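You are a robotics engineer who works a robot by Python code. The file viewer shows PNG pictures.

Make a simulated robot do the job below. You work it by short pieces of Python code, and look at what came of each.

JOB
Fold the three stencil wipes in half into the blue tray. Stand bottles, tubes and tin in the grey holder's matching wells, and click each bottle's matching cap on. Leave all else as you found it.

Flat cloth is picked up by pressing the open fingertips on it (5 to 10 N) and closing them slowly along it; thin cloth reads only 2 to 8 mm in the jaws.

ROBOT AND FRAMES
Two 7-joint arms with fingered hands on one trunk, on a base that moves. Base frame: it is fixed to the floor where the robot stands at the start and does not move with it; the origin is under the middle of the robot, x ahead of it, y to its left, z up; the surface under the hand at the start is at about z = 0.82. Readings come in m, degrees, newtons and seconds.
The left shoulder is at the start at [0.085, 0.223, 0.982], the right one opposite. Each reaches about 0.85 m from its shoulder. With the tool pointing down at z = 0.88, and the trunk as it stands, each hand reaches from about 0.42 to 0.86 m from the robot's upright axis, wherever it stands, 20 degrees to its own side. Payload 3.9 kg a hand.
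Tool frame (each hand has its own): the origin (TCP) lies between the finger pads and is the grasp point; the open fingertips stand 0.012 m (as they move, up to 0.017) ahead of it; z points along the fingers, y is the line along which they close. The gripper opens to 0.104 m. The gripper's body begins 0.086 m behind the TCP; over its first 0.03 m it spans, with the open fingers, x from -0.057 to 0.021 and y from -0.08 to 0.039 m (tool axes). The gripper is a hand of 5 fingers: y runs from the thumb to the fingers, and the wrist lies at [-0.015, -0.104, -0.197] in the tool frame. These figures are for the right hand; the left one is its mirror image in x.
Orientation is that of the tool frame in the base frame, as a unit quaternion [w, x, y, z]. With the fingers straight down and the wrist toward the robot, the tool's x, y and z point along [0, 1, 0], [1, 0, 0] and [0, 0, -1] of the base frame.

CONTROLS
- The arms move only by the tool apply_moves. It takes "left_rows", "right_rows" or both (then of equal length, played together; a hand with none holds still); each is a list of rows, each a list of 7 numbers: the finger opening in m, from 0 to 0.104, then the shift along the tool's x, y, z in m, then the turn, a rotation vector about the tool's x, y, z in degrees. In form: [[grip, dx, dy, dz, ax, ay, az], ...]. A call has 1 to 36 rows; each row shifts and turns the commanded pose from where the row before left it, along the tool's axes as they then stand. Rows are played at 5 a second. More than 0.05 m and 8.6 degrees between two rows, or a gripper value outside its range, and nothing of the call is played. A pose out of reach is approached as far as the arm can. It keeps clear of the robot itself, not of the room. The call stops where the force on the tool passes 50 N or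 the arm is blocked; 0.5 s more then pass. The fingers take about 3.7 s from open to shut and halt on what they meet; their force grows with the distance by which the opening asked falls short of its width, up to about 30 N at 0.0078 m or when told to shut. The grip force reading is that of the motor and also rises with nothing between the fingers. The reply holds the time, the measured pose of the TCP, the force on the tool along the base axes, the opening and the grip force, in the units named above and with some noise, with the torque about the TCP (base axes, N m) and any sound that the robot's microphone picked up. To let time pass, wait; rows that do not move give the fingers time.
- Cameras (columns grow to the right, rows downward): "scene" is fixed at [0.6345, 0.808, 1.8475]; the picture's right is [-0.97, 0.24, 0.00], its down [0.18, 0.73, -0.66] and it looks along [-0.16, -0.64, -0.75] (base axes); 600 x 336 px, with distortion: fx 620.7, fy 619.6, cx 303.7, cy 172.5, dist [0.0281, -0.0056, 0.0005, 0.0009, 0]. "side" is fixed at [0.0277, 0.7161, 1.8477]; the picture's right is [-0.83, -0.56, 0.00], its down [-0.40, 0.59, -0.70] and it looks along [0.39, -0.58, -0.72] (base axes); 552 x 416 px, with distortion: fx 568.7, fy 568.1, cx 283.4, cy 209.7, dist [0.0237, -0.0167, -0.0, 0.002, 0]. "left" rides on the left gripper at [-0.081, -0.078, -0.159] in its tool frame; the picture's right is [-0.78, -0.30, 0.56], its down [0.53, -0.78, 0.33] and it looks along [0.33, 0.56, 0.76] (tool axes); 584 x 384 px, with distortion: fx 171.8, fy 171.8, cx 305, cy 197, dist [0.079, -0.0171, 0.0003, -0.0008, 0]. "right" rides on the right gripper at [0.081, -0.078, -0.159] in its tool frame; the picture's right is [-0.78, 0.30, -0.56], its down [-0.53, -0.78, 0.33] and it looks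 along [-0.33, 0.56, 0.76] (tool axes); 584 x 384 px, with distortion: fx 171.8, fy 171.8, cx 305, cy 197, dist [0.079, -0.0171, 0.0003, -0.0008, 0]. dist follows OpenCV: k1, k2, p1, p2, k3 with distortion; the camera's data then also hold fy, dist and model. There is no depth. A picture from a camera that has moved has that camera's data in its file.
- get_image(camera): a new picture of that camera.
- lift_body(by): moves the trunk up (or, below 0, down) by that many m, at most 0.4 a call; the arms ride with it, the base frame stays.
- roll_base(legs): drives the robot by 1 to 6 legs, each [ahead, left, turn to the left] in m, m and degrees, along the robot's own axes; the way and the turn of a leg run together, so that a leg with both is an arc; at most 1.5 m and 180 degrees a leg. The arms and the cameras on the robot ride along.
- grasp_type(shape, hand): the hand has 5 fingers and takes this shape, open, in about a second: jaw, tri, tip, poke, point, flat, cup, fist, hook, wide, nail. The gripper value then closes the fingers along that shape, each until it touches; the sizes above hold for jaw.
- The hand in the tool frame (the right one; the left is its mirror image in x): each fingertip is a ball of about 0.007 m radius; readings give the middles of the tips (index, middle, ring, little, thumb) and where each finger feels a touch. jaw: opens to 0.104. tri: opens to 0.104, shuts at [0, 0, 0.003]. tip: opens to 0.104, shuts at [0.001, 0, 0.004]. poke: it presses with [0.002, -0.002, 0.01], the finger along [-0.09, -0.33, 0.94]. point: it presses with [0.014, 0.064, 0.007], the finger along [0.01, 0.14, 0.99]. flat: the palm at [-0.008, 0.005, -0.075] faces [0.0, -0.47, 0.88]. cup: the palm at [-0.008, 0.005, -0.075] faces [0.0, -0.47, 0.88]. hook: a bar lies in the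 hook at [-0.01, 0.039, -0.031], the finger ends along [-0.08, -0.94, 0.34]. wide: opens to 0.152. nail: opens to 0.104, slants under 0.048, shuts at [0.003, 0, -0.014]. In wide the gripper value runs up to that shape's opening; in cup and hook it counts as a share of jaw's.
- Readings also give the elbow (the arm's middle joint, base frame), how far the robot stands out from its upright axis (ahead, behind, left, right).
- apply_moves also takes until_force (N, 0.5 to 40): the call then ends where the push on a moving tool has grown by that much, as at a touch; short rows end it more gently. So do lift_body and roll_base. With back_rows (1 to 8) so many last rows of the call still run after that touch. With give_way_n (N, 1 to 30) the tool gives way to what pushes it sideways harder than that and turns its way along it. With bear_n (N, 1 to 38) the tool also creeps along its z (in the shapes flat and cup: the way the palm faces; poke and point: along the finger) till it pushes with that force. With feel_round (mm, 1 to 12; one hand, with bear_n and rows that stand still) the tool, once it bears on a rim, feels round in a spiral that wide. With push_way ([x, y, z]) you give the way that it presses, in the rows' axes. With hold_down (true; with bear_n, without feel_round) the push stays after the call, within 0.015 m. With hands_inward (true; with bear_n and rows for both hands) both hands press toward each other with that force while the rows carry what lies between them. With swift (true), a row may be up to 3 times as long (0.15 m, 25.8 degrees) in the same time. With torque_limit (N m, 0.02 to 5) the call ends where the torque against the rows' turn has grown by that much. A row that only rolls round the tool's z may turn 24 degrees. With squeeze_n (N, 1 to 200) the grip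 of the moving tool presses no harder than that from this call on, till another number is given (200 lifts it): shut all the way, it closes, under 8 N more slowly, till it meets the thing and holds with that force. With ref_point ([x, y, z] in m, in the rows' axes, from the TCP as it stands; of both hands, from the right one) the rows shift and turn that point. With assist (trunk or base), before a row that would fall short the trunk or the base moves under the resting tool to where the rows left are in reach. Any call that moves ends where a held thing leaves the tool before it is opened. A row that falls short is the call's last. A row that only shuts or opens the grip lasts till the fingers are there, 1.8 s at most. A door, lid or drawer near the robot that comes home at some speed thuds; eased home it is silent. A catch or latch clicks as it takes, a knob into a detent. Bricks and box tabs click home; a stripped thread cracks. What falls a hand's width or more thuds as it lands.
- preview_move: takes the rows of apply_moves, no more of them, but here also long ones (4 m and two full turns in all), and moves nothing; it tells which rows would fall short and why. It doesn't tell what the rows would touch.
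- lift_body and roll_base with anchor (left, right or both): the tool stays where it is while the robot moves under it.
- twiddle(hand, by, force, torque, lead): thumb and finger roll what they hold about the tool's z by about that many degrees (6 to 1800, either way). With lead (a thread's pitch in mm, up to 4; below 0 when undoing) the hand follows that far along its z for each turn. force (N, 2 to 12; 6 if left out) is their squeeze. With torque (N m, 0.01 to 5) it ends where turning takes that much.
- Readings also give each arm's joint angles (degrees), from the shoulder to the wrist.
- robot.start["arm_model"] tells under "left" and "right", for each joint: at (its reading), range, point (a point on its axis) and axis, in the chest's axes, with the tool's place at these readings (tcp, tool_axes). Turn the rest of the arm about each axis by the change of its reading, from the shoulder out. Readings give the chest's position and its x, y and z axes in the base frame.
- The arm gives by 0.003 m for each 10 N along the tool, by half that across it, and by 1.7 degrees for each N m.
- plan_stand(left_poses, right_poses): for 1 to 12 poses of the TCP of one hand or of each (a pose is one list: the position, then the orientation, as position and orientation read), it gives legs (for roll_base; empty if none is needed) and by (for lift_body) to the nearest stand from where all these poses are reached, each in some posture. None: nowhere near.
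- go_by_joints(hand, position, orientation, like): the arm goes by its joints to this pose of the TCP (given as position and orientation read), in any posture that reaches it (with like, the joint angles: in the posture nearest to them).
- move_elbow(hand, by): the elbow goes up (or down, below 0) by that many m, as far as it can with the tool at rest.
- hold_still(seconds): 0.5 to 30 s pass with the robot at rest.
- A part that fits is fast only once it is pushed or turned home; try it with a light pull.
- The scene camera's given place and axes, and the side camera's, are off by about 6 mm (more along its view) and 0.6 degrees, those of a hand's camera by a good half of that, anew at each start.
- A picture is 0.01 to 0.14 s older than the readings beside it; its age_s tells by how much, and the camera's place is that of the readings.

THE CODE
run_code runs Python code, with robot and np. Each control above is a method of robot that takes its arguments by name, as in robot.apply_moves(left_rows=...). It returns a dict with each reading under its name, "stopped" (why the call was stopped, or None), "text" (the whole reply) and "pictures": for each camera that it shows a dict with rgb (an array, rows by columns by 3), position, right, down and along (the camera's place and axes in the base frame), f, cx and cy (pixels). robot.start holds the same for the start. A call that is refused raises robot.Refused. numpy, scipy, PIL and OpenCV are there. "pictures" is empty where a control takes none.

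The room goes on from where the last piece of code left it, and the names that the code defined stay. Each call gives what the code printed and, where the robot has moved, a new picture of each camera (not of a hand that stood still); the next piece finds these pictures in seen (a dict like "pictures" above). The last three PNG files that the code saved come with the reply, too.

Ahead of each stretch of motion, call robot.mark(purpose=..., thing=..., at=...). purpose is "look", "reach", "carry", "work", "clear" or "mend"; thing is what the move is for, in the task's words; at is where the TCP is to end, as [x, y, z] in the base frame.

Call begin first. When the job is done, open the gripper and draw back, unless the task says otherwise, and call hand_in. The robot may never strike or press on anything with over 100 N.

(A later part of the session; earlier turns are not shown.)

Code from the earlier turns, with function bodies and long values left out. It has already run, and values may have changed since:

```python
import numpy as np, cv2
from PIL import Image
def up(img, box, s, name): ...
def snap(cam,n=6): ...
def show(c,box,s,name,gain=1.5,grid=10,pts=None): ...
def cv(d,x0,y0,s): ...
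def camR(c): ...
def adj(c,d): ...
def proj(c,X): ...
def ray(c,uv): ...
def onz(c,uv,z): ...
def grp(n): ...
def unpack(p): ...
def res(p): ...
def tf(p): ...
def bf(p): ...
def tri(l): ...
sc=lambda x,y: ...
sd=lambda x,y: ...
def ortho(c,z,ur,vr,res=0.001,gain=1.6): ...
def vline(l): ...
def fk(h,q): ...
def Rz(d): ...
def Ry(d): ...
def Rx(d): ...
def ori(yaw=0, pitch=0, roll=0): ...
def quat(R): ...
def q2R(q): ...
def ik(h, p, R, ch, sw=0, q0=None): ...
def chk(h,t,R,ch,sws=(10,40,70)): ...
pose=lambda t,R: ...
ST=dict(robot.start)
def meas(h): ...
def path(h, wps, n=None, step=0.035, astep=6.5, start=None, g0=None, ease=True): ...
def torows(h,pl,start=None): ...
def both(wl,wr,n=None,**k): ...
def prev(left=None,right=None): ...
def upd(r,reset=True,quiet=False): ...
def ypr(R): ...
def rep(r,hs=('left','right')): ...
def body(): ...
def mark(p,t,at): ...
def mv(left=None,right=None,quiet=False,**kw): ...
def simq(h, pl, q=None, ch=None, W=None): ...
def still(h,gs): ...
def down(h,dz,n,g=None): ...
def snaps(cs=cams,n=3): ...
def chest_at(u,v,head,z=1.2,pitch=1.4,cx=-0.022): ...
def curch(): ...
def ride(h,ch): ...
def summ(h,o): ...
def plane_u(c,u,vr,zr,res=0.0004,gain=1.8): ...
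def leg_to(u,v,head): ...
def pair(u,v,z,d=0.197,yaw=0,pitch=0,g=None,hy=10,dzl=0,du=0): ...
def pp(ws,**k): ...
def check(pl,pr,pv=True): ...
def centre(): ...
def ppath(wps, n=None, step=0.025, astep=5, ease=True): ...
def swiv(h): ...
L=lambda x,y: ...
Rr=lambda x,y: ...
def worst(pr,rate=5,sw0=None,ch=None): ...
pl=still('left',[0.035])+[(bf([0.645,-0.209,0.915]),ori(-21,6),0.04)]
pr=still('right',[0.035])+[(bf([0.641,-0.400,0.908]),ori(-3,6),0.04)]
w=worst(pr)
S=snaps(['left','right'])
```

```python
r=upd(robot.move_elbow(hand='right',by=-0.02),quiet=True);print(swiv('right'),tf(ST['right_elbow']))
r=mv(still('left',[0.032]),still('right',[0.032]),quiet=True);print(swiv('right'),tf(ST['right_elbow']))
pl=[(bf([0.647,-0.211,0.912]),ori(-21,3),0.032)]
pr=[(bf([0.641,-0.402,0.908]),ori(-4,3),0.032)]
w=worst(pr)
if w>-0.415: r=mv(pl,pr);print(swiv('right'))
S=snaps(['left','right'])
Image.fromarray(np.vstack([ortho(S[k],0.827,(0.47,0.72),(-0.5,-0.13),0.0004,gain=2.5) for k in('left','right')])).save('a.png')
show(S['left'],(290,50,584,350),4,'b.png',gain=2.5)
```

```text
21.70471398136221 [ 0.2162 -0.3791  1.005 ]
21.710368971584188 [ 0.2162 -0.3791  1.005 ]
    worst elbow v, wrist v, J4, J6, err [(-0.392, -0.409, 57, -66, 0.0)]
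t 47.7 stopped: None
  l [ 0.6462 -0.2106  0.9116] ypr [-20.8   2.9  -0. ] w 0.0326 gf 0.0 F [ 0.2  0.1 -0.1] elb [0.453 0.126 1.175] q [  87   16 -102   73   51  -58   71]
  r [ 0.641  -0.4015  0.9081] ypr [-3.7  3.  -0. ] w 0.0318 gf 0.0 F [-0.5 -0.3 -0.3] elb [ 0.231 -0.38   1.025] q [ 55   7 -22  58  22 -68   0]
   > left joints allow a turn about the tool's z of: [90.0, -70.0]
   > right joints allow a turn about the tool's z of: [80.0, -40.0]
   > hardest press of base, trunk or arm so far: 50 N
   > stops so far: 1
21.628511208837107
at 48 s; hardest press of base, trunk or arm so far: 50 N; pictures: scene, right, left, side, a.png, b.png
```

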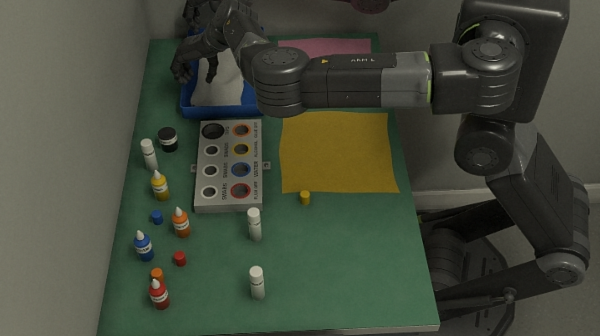

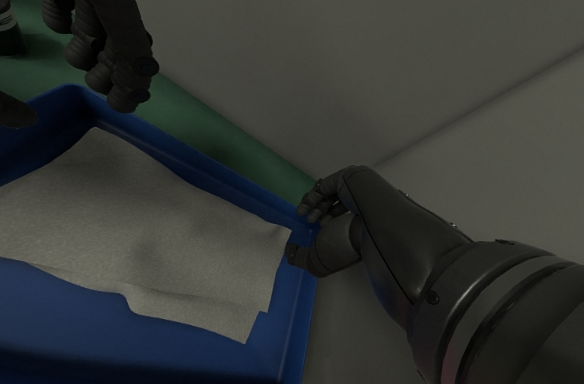

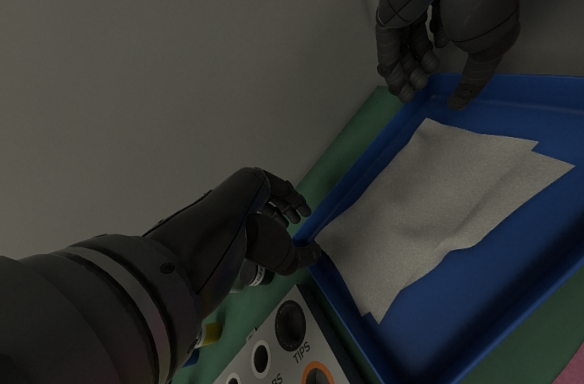

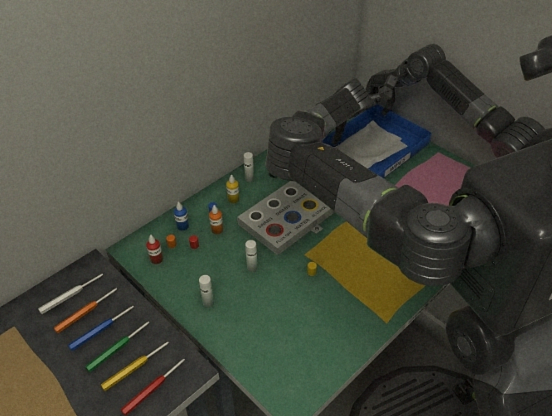

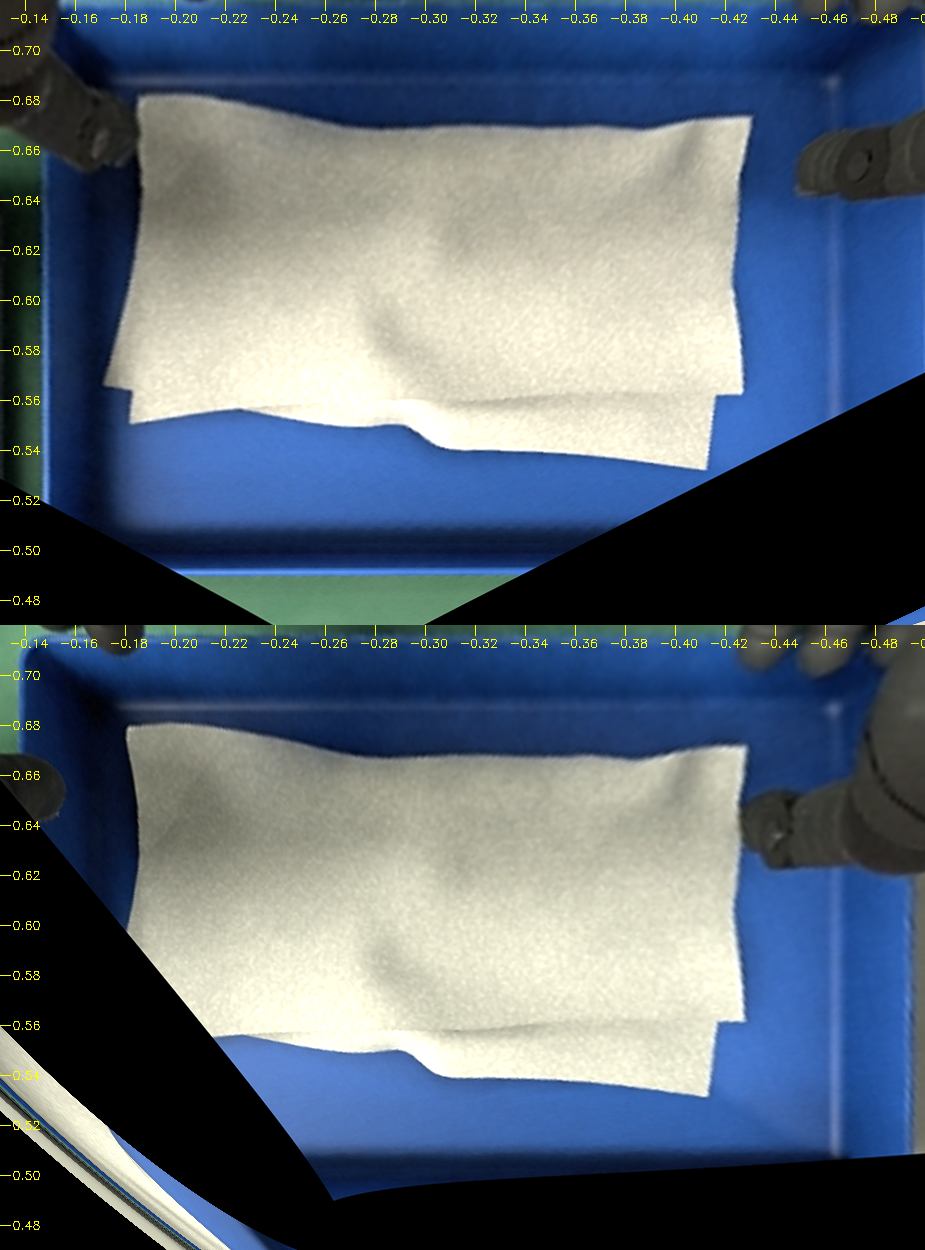

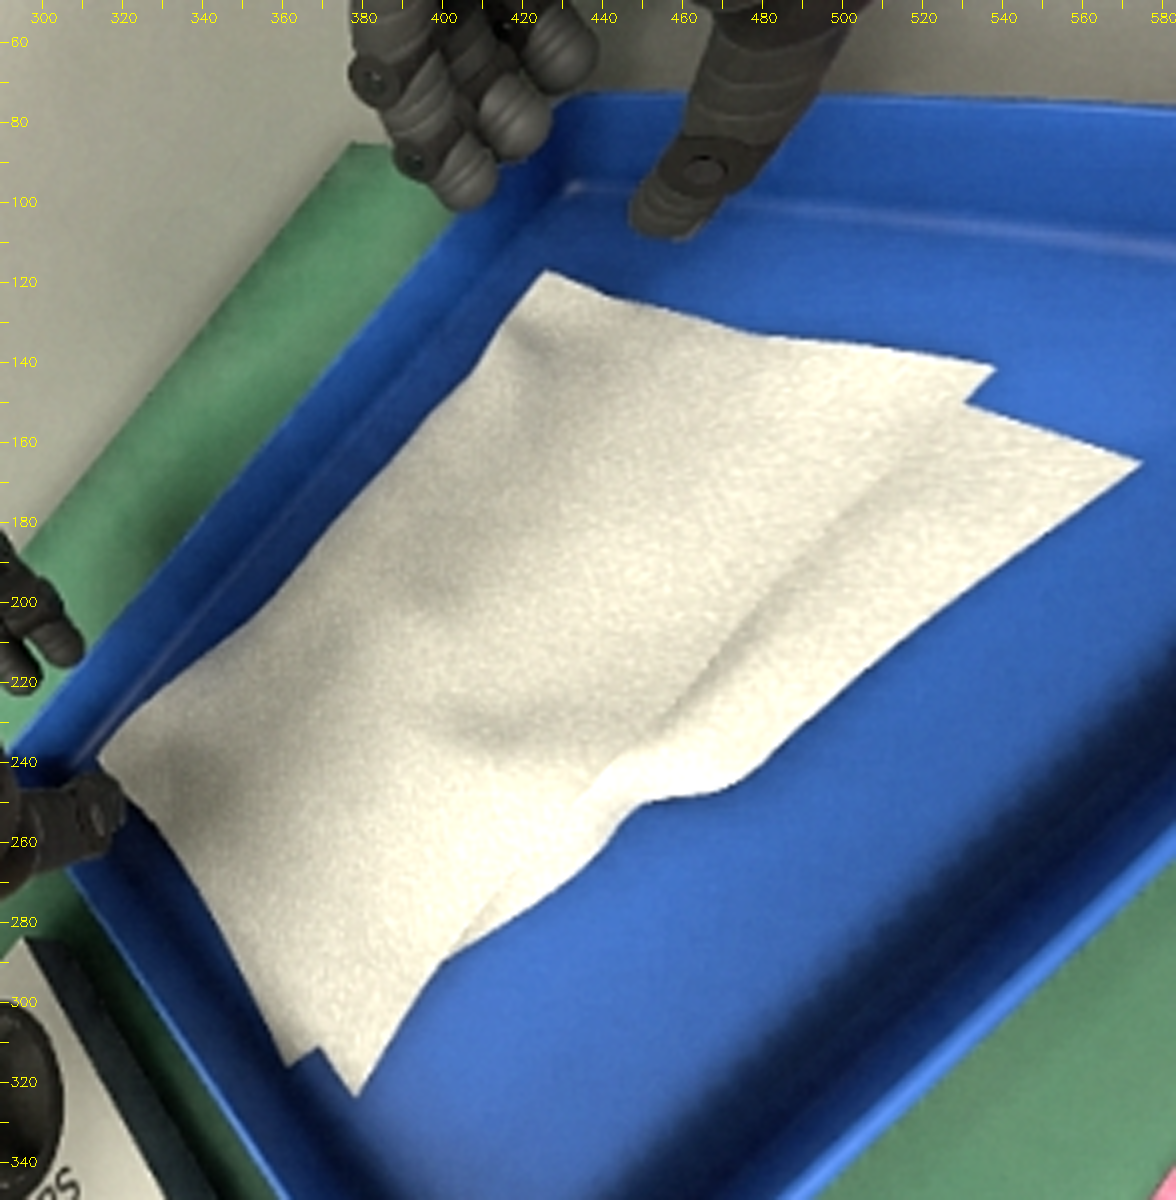

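```python
mark('reach','pink stencil wipe',[0.333,-0.41,0.833])
r=upd(robot.roll_base(legs=[leg_to(-0.20,0.02,-22)]));body()
pl,pr=both([([0.333,-0.231,0.842],ori(-22,0.5),0.028)],[([0.333,-0.410,0.842],ori(-6,0),0.028)],n=3)
check(pl,pr);w=worst(pr)
if w>-0.415: r=mv(pl,pr);print(swiv('right'))
```

```text
t 50.2 stopped: None
  l [ 0.3999 -0.1813  0.9118] ypr [-23.7   3.    0. ] w 0.0326 gf 0.0 F [-0.1 -0.3 -0.2] elb [0.222 0.165 1.175] q [  87   16 -102   73   51  -58   71]
  r [ 0.3838 -0.3722  0.908 ] ypr [-6.7  2.8 -0.1] w 0.0318 gf 0.1 F [-0.6 -0.4 -0.2] elb [-0.024 -0.33   1.027] q [ 55   7 -22  58  23 -68   0]
   > hardest press of base, trunk or arm so far: 50 N
   > stops so far: 1
base [-0.1984  0.0157] head -21.937337636186754 chest [-0.2183  0.0229  1.2026] pitch 1.3981557778661395 [-0.317, 0.074] [0.75, 0.36, 0.37, 0.32]
    left err 0.000 margin [ 85  29  43  66 115  55  91] elbow v 0.108..0.146 z>1.13 end [  80    6 -104   68   46  -60   81] [0.2  0.11 1.13]
    right err 0.000 margin [113  32 126  57 137  48 167] elbow v -0.349..-0.337 z>0.99 end [ 47  12 -20  61  27 -66  -5] [-0.06 -0.35  0.99]
    cams 0.051  sep 0.179..0.187  rows 3
PREVIEW every row is in reach
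left fingertips at the last pose, as now bent (base frame): [[0.297, -0.309, 0.839], [0.306, -0.295, 0.839], [0.317, -0.281, 0.843], [0.326, -0.27, 0.855], [0.261, -0.278, 0.839]]
right fingertips at the last pose, as now bent (base frame): [[0.27, -0.468, 0.838], [0.265, -0.484, 0.838], [0.261, -0.5, 0.842], [0.258, -0.515, 0.854], [0.223, -0.46, 0.839]]
    worst elbow v, wrist v, J4, J6, err [(-0.347, -0.387, 58, -66, 0.0), (-0.362, -0.401, 60, -64, 0.0), (-0.376, -0.414, 60, -62, 0.0)]
t 51.4 stopped: None
  l [ 0.3323 -0.2306  0.8423] ypr [-22.1   0.7   0.1] w 0.0278 gf 0.0 F [-0.3 -0.1  0.3] elb [0.202 0.111 1.135] q [  80    6 -104   69   45  -61   82]
  r [ 0.3325 -0.41    0.8424] ypr [-5.8  0.  -0.2] w 0.0289 gf 0.0 F [-0.5  0.   0.2] elb [-0.067 -0.349  0.992] q [ 47  13 -20  62  26 -66  -5]
   > left joints allow a turn about the tool's z of: [40.0, -60.0]
   > right joints allow a turn about the tool's z of: [90.0, -40.0]
   > hardest press of base, trunk or arm so far: 50 N
   > stops so far: 1
23.725392480894072
at 51 s; hardest press of base, trunk or arm so far: 50 N; pictures: scene, right, left, side
```

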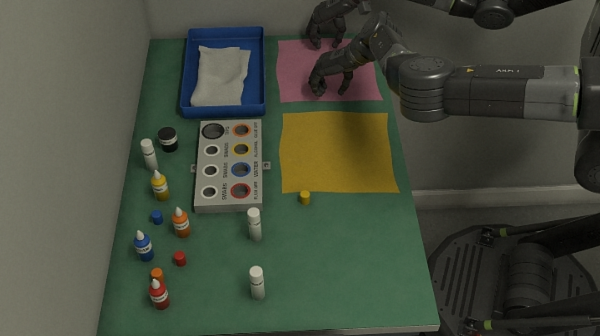

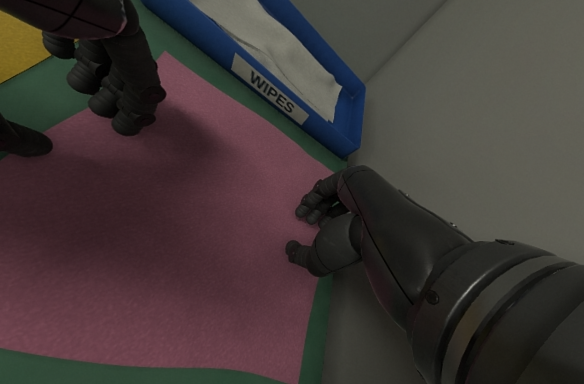

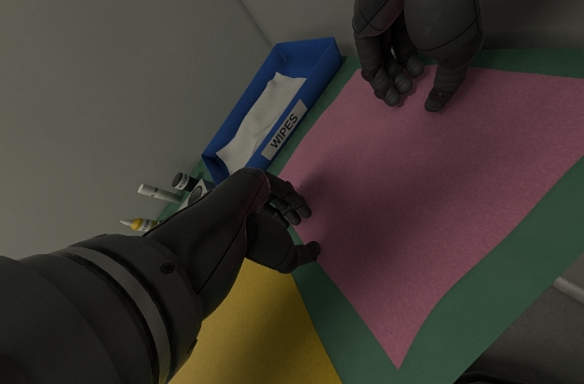

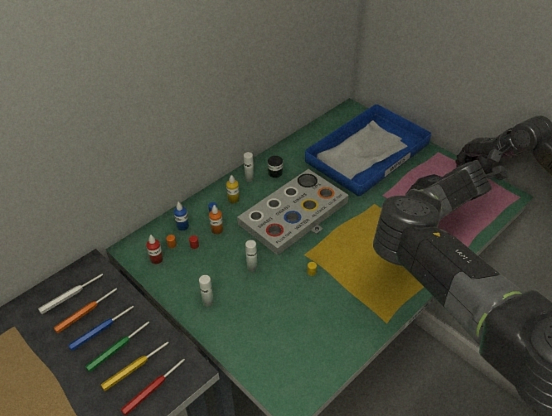

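```python
mark('work','pink stencil wipe',[0.333,-0.41,0.833])
r=mv(still('left',[0.028]*7),still('right',[0.028]*7),bear_n=7);print(swiv('right'))
for h in('left','right'): print(ST[h+'_fingertips'],tf(ST[h+'_moment']))
ok=all(ST[h+'_wrist_force'][2]>4.5 for h in('left','right'))
if ok:
    r=mv(still('left',[0.0,0]),still('right',[0.0,0]),bear_n=7);print(swiv('right'))
    for h in('left','right'): print(ST[h+'_fingertips'])
S=snaps()
Image.fromarray(np.hstack([ortho(S[k],0.822,(0.18,0.48),(-0.49,-0.18),0.0005,gain=2.5) for k in('scene','side')])).save('a.png')
Image.fromarray(np.hstack([ortho(S[k],0.822,(0.18,0.48),(-0.49,-0.18),0.0005,gain=2.5) for k in('left','right')])).save('b.png')
```

```text
t 53.2 stopped: None
  l [ 0.3322 -0.2315  0.8321] ypr [-22.3   0.6  -0.1] w 0.0278 gf 0.0 F [-0.9  0.   7.8] elb [0.2   0.107 1.127] q [  79    5 -104   67   45  -60   81]
  r [ 0.3335 -0.41    0.833 ] ypr [-5.8  0.2 -0.1] w 0.027 gf 0.1 F [-1.4  0.1  8.3] elb [-0.066 -0.346  0.991] q [ 47  12 -20  60  26 -64  -6]
   > left_mean force: [-0.51, 0.07, 3.36]
   > left_touch: [-, -, -, -, [-0.0032, -0.025, 0.0117]]
   > right_mean force: [-0.57, -0.07, 3.46]
   > right_touch: [-, -, -, -, [0.0036, -0.0248, 0.0123]]
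   > left joints allow a turn about the tool's z of: [40.0, -60.0]
   > right joints allow a turn about the tool's z of: [90.0, -40.0]
   > hardest press of base, trunk or arm so far: 50 N
   > stops so far: 1
23.568924660754934
[[-0.0057, 0.0209, 0.004], [0.0111, 0.0212, 0.0044], [0.0275, 0.0215, -0.0001], [0.0422, 0.0241, -0.0111], [0.0002, -0.0218, 0.0035]] [0.0903 0.1607 0.02  ]
[[0.0058, 0.0205, 0.0035], [-0.0114, 0.0209, 0.0037], [-0.0267, 0.0206, 0.0], [-0.043, 0.0244, -0.0118], [0.0002, -0.022, 0.0036]] [-0.0097  0.1    -0.03  ]
t 55.6 stopped: stopped in row 1 (right hand): the held thing left the tool; the commanded pose is now the measured one
  l [ 0.332  -0.2327  0.8323] ypr [-22.1   0.6   0.1] w 0.0 gf 30.1 F [-0.1 -0.1  0.1] elb [0.2   0.107 1.128] q [  79    5 -104   68   44  -60   81]
  r [ 0.3346 -0.409   0.8315] ypr [-5.7  0.2  0.1] w 0.0 gf 30.2 F [0.1 0.4 1.6] elb [-0.067 -0.346  0.99 ] q [ 47  12 -20  60  26 -64  -6]
   > left joints allow a turn about the tool's z of: [40.0, -60.0]
   > right joints allow a turn about the tool's z of: [90.0, -40.0]
   > hardest press of base, trunk or arm so far: 50 N
   > stops so far: 1
   > stopped in row 1 (right hand): the held thing left the tool; the commanded pose is now the measured one
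23.461784414497785
[[-0.0075, 0.0037, 0.004], [0.0114, -0.0011, 0.0042], [0.0285, -0.0015, 0.0012], [0.0431, 0.0023, -0.0118], [0.0008, -0.0003, 0.0024]]
[[0.0057, -0.0012, 0.003], [-0.0118, -0.0021, 0.0035], [-0.0273, 0.0001, -0.0005], [-0.0414, 0.0022, -0.012], [-0.0022, -0.0037, -0.0016]]
at 56 s; hardest press of base, trunk or arm so far: 50 N; pictures: scene, right, left, side, a.png, b.png
```

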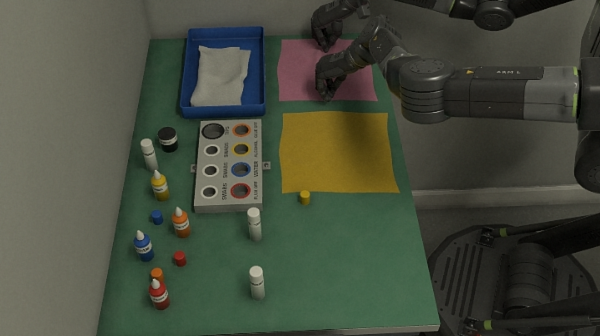

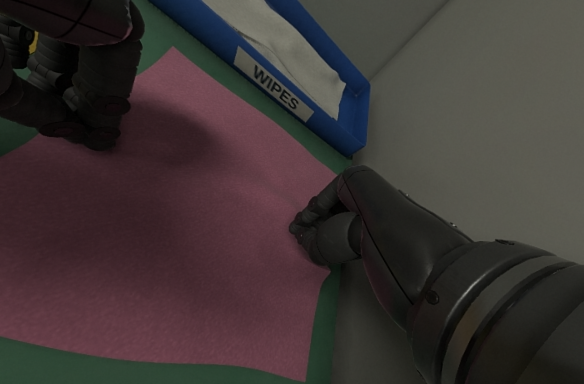

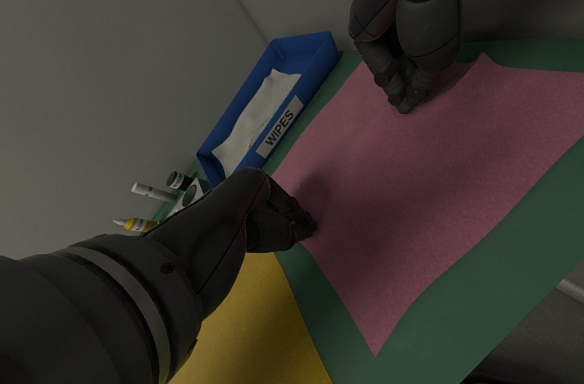

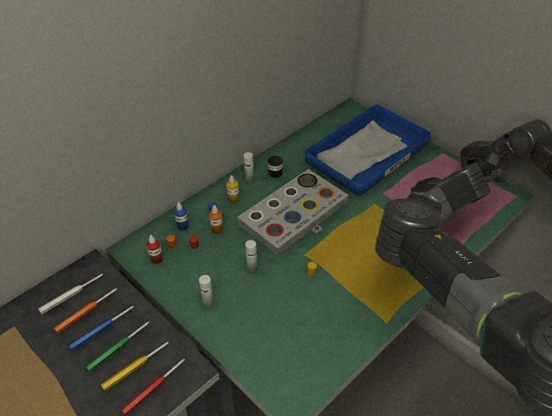

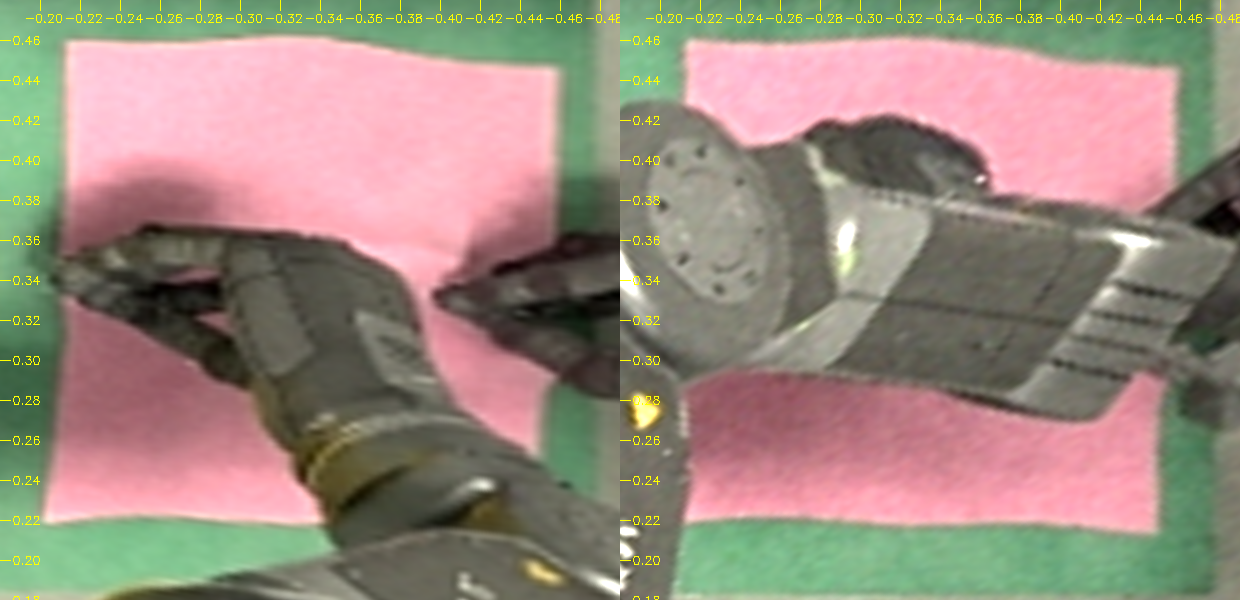

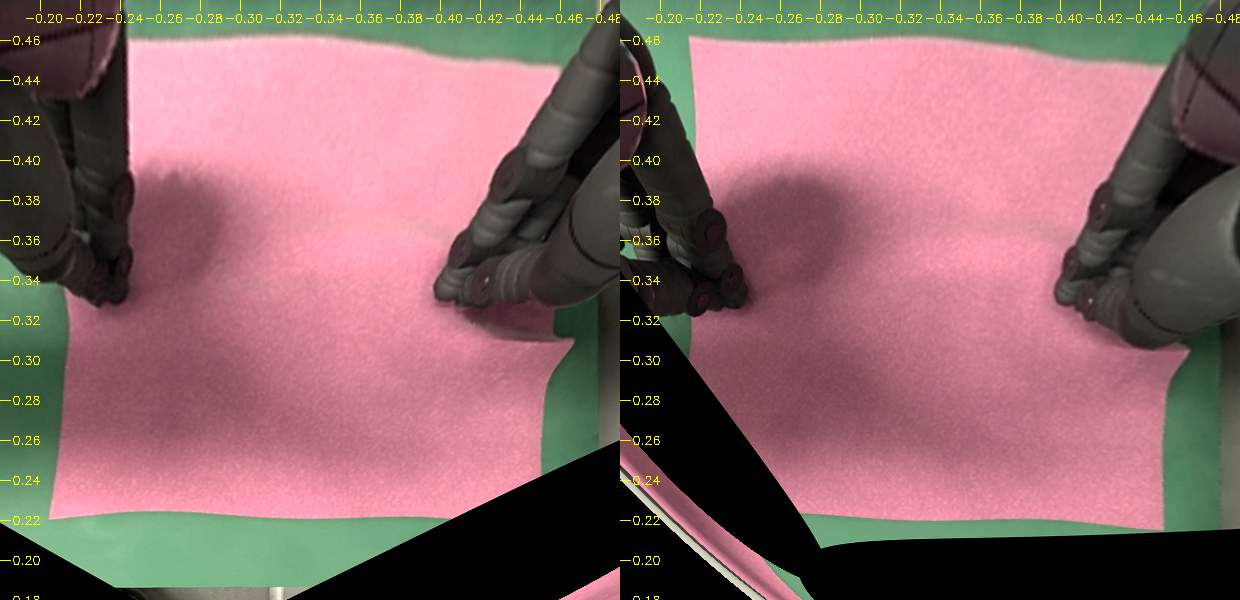

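```python
r=mv(down('left',-0.018,2),down('right',-0.018,2));print(swiv('right'))
for h in('left','right'): print(ST[h+'_fingertips'])
S=snaps()
Image.fromarray(np.hstack([ortho(S[k],0.822,(0.18,0.48),(-0.49,-0.18),0.0005,gain=2.5) for k in('scene','side')])).save('a.png')
Image.fromarray(np.hstack([ortho(S[k],0.822,(0.18,0.48),(-0.49,-0.18),0.0005,gain=2.5) for k in('left','right')])).save('b.png')
```

```text
t 58.7 stopped: None
  l [ 0.3321 -0.2323  0.8506] ypr [-22.1   0.7   0.1] w 0.0 gf 12.6 F [ 0.  -0.1 -0.2] elb [0.203 0.111 1.137] q [  80    6 -103   70   45  -62   81]
  r [ 0.3331 -0.4091  0.8488] ypr [-5.8  0.2  0. ] w 0.0 gf 9.6 F [-0.4  0.   0. ] elb [-0.066 -0.349  0.993] q [ 47  13 -20  62  26 -67  -5]
   > left joints allow a turn about the tool's z of: [90.0, -60.0]
   > right joints allow a turn about the tool's z of: [90.0, -50.0]
   > hardest press of base, trunk or arm so far: 50 N
   > stops so far: 1
23.595979648420233
[[-0.0067, 0.0045, 0.0053], [0.0114, 0.004, 0.005], [0.0289, 0.0022, -0.0003], [0.0432, 0.0036, -0.0122], [0.0026, 0.0006, 0.002]]
[[0.0074, 0.0014, 0.0026], [-0.0121, -0.0001, 0.0031], [-0.0274, 0.0025, 0.0002], [-0.0422, 0.0051, -0.0118], [-0.002, -0.0019, 0.0002]]
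at 59 s; hardest press of base, trunk or arm so far: 50 N; pictures: scene, right, left, side, a.png, b.png
```

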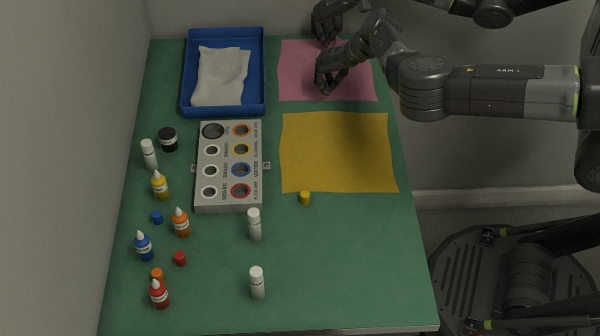

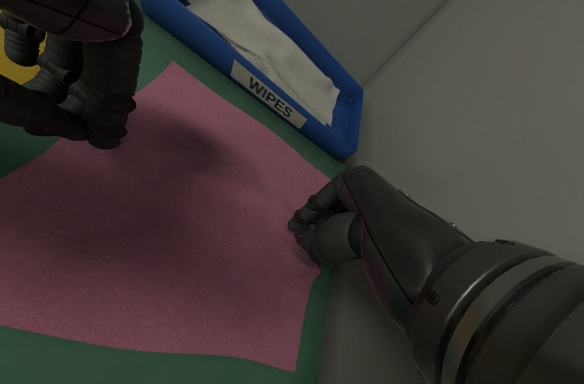

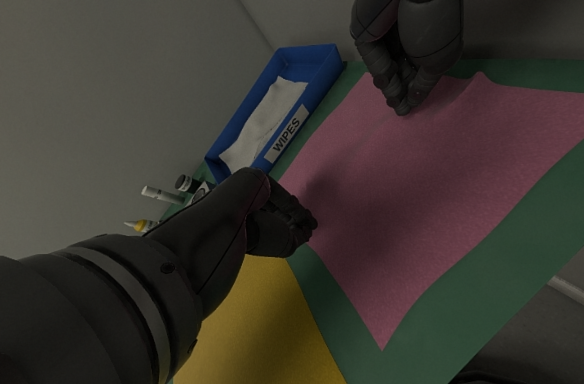

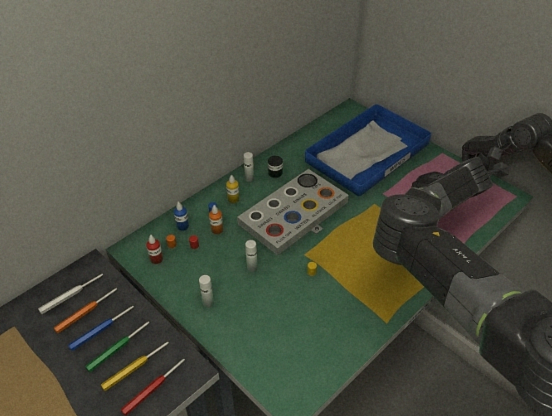

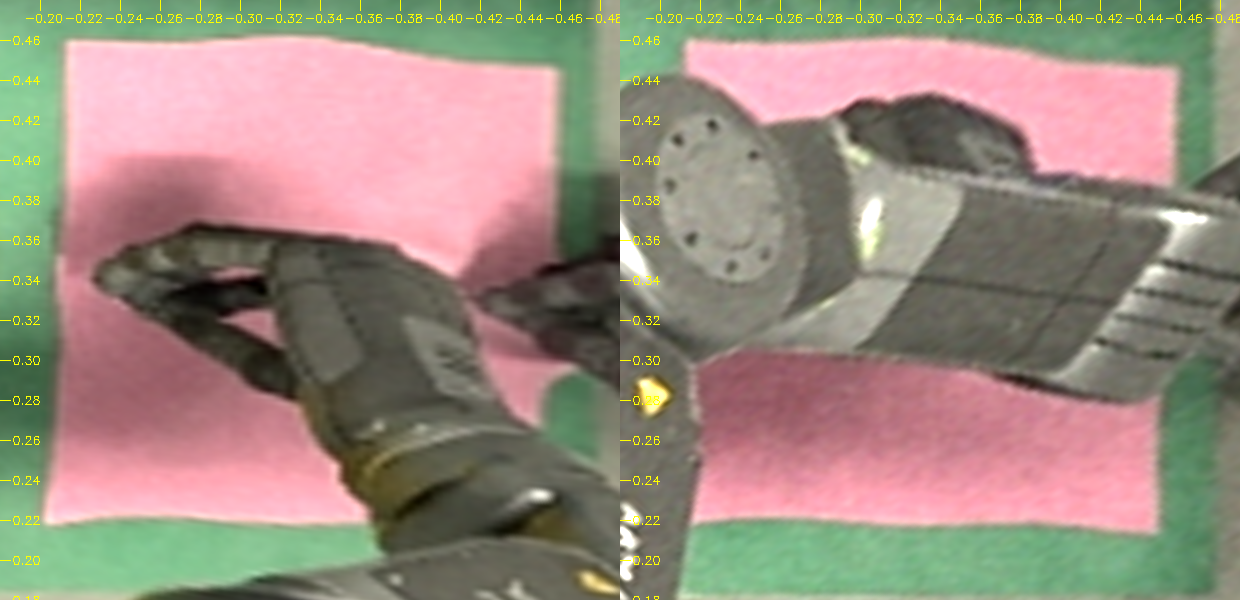

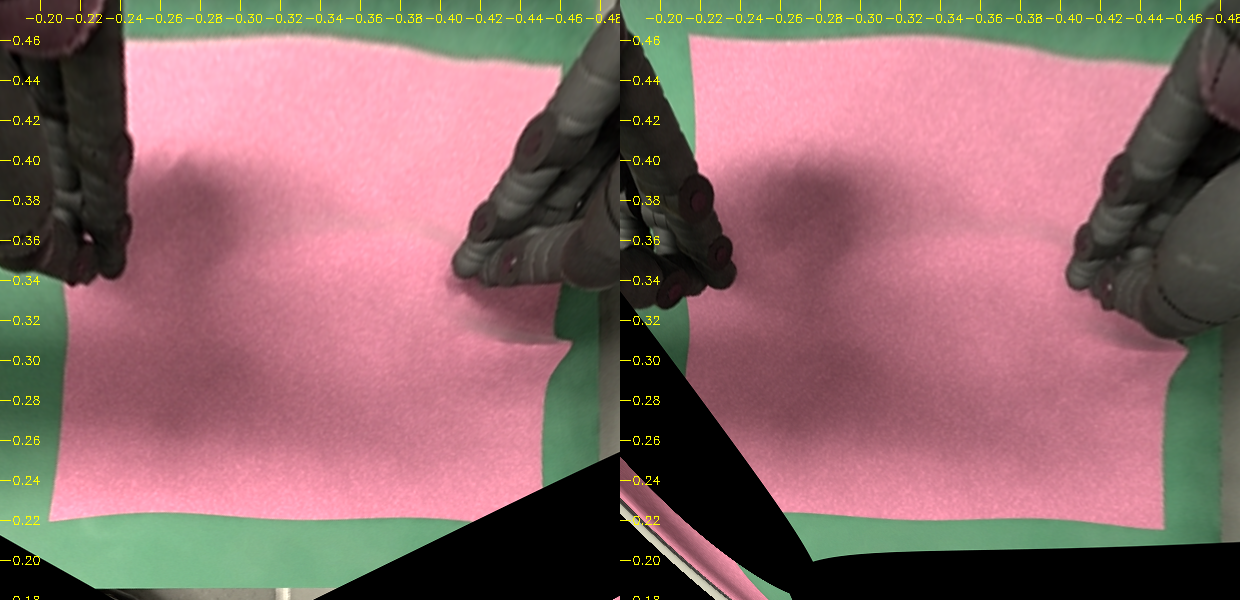

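```python
mark('mend','pink stencil wipe',[0.331,-0.41,0.833])
pl=path('left',[([0.339,-0.233,0.848],ori(-22,0),0.05)],n=1)*7+path('left',[([0.339,-0.233,0.838],ori(-22,0),0.05)],n=1)
pr=path('right',[([0.331,-0.410,0.848],ori(-6,0),0.05)],n=1)*7+path('right',[([0.331,-0.410,0.838],ori(-6,0),0.05)],n=1)
pl=path('left',[([0.339,-0.233,0.839],ori(-22,0),0.05)],n=9,g0=0.05,ease=False);pr=path('right',[([0.331,-0.410,0.839],ori(-6,0),0.05)],n=9,g0=0.05,ease=False)
r=mv(pl,pr,quiet=True);print(swiv('right'),ST['left_gripper_width'],ST['right_gripper_width'])
r=mv(still('left',[0.05]*6),still('right',[0.05]*6),bear_n=9);print(swiv('right'))
for h in('left','right'): print(ST[h+'_fingertips'],tf(ST[h+'_moment']))
```

```text
23.653133199710847 0.0503 0.05
t 63.0 stopped: None
  l [ 0.3395 -0.2327  0.8318] ypr [-22.1   0.2  -0.1] w 0.0507 gf 0.0 F [ 0.3  1.  10.2] elb [0.198 0.105 1.124] q [  78    5 -103   64   45  -59   78]
  r [ 0.3309 -0.4108  0.8329] ypr [-6.   0.1 -0.1] w 0.0503 gf 0.1 F [-1.4 -0.6  9.3] elb [-0.068 -0.347  0.99 ] q [ 47  12 -20  60  26 -64  -6]
   > left_mean force: [0.33, 0.48, 6.48]
   > right_mean force: [-1.35, -0.29, 6.06]
   > left joints allow a turn about the tool's z of: [40.0, -50.0]
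   > right joints allow a turn about the tool's z of: [90.0, -40.0]
   > hardest press of base, trunk or arm so far: 50 N
   > stops so far: 1
23.557826104218453
[[-0.0058, 0.0317, 0.0043], [0.0112, 0.0327, 0.0044], [0.0276, 0.032, 0.0017], [0.0416, 0.0337, -0.0126], [0.0005, -0.033, 0.0031]] [ 0.106   0.0823 -0.02  ]
[[0.0056, 0.0323, 0.0036], [-0.0116, 0.0329, 0.0042], [-0.0273, 0.0324, 0.0001], [-0.042, 0.0336, -0.0115], [0.0005, -0.0339, 0.0037]] [-0.0608  0.0491 -0.05  ]
at 63 s; hardest press of base, trunk or arm so far: 50 N; pictures: scene, right, left, side
```

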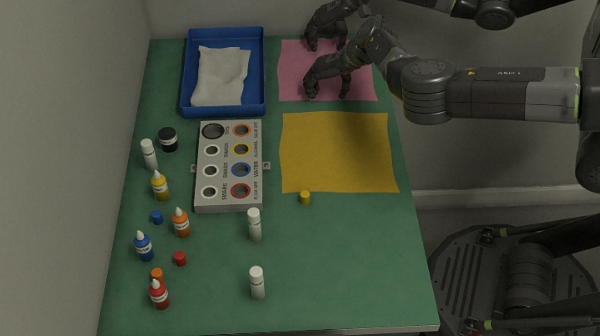

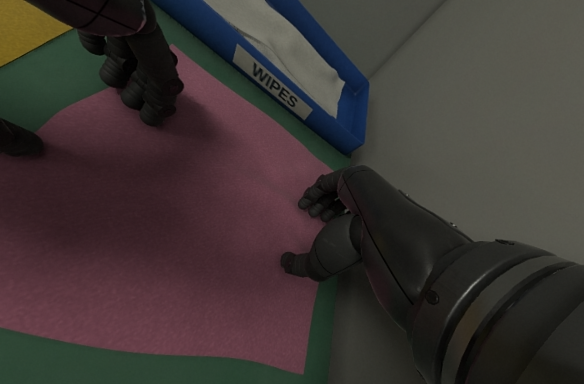

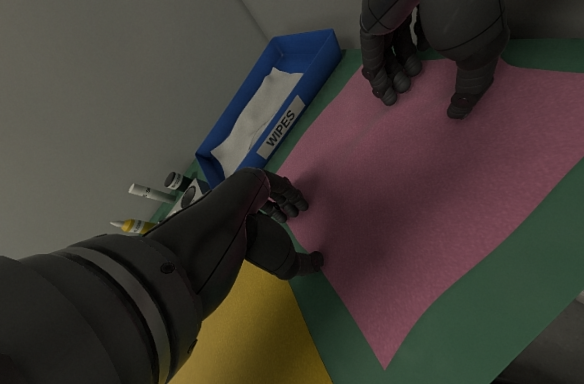

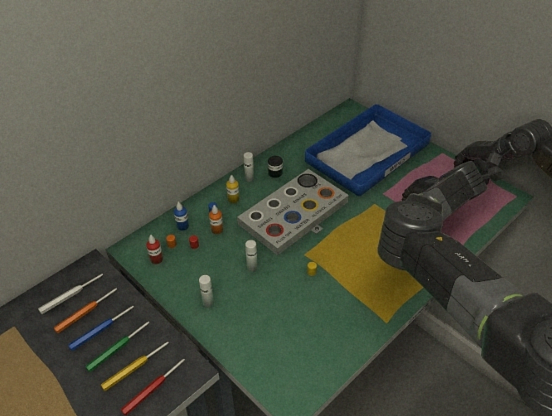

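```python
mark('work','pink stencil wipe',[0.331,-0.41,0.833])
r=mv(still('left',[0.0,0]),still('right',[0.0,0]),bear_n=8);print(swiv('right'))
for h in('left','right'): print(ST[h+'_fingertips'])
S=snaps()
Image.fromarray(np.hstack([ortho(S[k],0.822,(0.18,0.48),(-0.49,-0.18),0.0005,gain=2.5) for k in('scene','side')])).save('a.png')
Image.fromarray(np.hstack([ortho(S[k],0.822,(0.18,0.48),(-0.49,-0.18),0.0005,gain=2.5) for k in('left','right')])).save('b.png')
```

```text
t 66.5 stopped: None
  l [ 0.3387 -0.233   0.8309] ypr [-22.3   0.4  -0.2] w 0.0 gf 30.7 F [-1.6  0.3  5.2] elb [0.198 0.106 1.123] q [  78    5 -103   65   45  -59   79]
  r [ 0.3318 -0.4104  0.8325] ypr [-5.7  0.4 -0. ] w 0.0015 gf 30.0 F [-0.1  1.2  9.4] elb [-0.068 -0.347  0.99 ] q [ 46  12 -20  60  27 -64  -6]
   > left_mean force: [-0.85, -0.47, 5.0]
   > right_mean force: [-0.6, 1.71, 9.72]
   > left joints allow a turn about the tool's z of: [40.0, -50.0]
   > right joints allow a turn about the tool's z of: [90.0, -40.0]
   > hardest press of base, trunk or arm so far: 50 N
   > stops so far: 1
23.540033685475088
[[-0.0068, 0.0184, 0.0026], [0.0105, -0.0092, -0.0007], [0.0268, 0.0039, 0.0], [0.0424, 0.0066, -0.0117], [-0.0039, 0.0065, -0.0015]]
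[[0.0129, 0.007, 0.0027], [-0.0121, -0.0005, 0.0045], [-0.0264, -0.0008, 0.0014], [-0.0421, 0.0014, -0.0121], [0.0052, -0.0065, -0.0003]]
at 67 s; hardest press of base, trunk or arm so far: 50 N; pictures: scene, right, left, side, a.png, b.png
```

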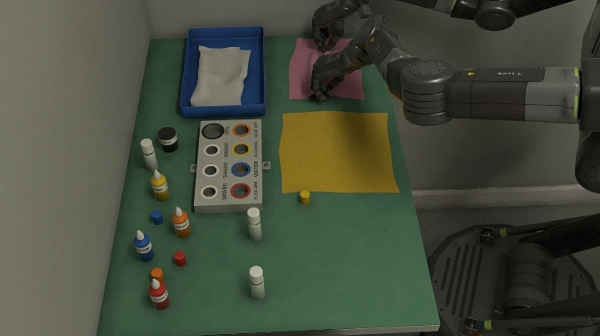

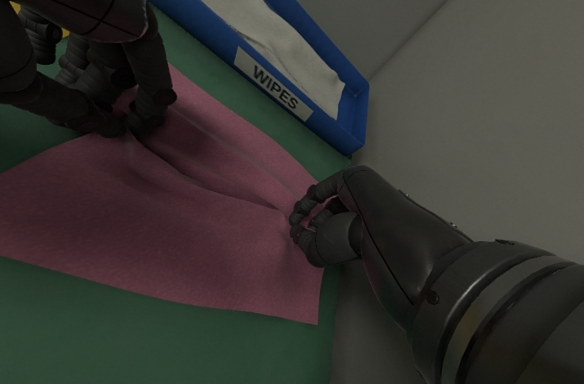

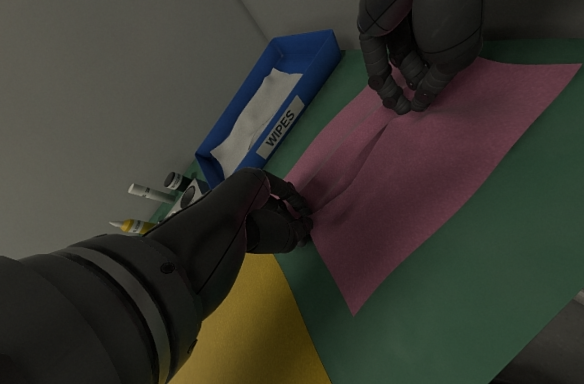

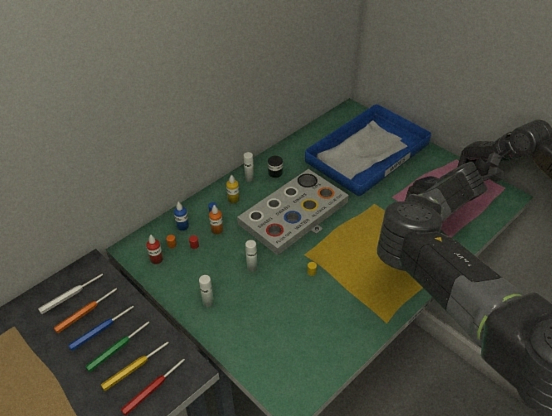

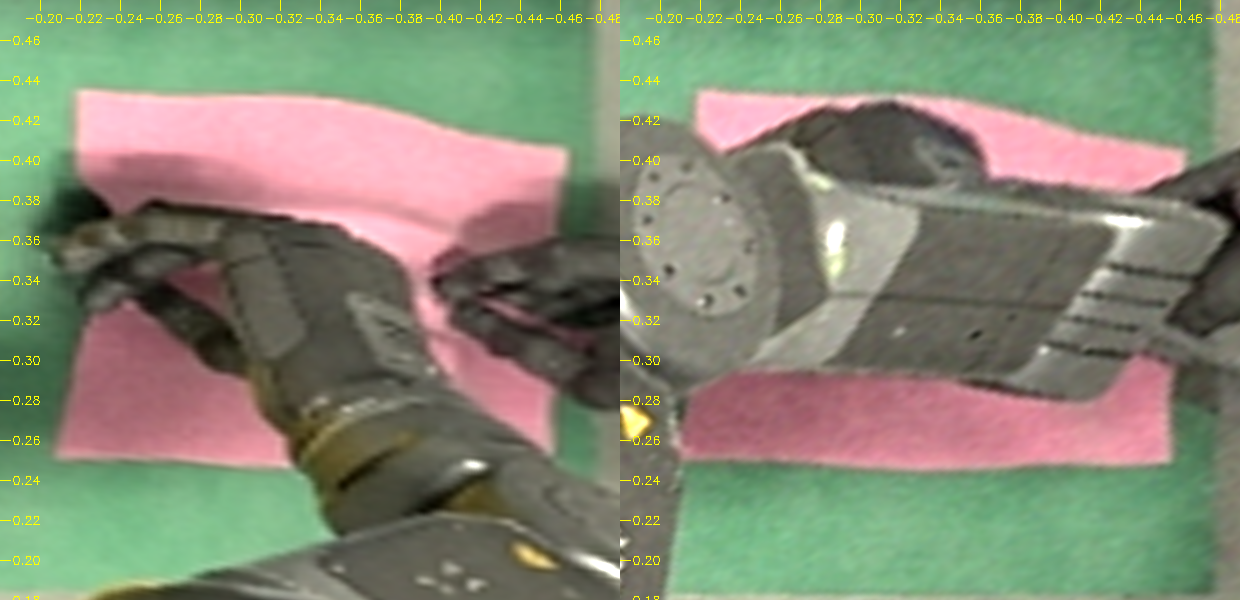

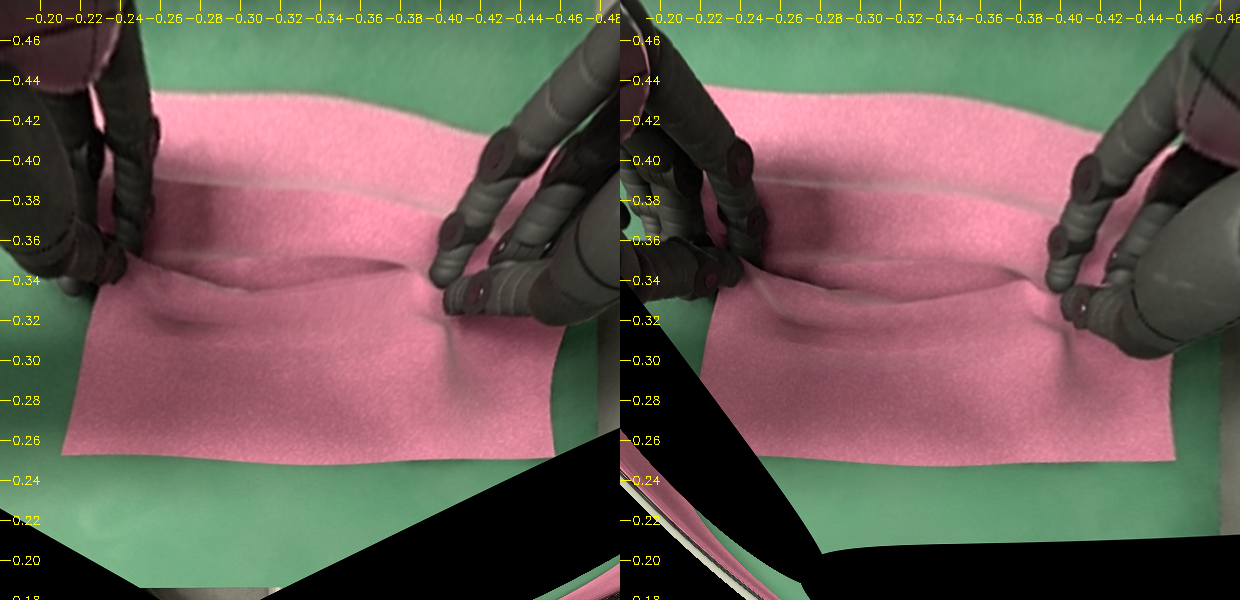

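```python
r=mv(down('left',-0.04,3),down('right',-0.04,3));print(swiv('right'))
for h in('left','right'): print(ST[h+'_fingertips'])
S=snaps(['left','right'],2)
show(S['left'],(250,0,584,384),3,'a.png',gain=2.5)
show(S['right'],(0,0,380,384),3,'b.png',gain=2.5)
```

```text
t 68.8 stopped: None
  l [ 0.3394 -0.2319  0.8672] ypr [-22.1   0.3  -0. ] w 0.0 gf 29.7 F [-0.5 -0.1  0. ] elb [0.206 0.114 1.142] q [  81    7 -100   69   47  -63   78]
  r [ 0.3304 -0.4099  0.8661] ypr [-5.8 -0.2 -0. ] w 0.0004 gf 30.4 F [-0.3  0.   0.1] elb [-0.065 -0.353  0.996] q [ 48  13 -20  65  27 -70  -4]
   > left joints allow a turn about the tool's z of: [90.0, -60.0]
   > right joints allow a turn about the tool's z of: [90.0, -50.0]
   > hardest press of base, trunk or arm so far: 50 N
   > stops so far: 1
23.595284866553786
[[-0.0068, 0.0184, 0.0026], [0.0105, -0.0092, -0.0007], [0.0268, 0.0039, 0.0], [0.0424, 0.0066, -0.0117], [-0.0039, 0.0065, -0.0015]]
[[0.0042, 0.0094, 0.0039], [-0.0101, -0.0094, -0.0015], [-0.0264, -0.0008, 0.0014], [-0.0421, 0.0014, -0.0121], [0.0024, 0.0051, -0.004]]
at 69 s; hardest press of base, trunk or arm so far: 50 N; pictures: scene, right, left, side, a.png, b.png
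```

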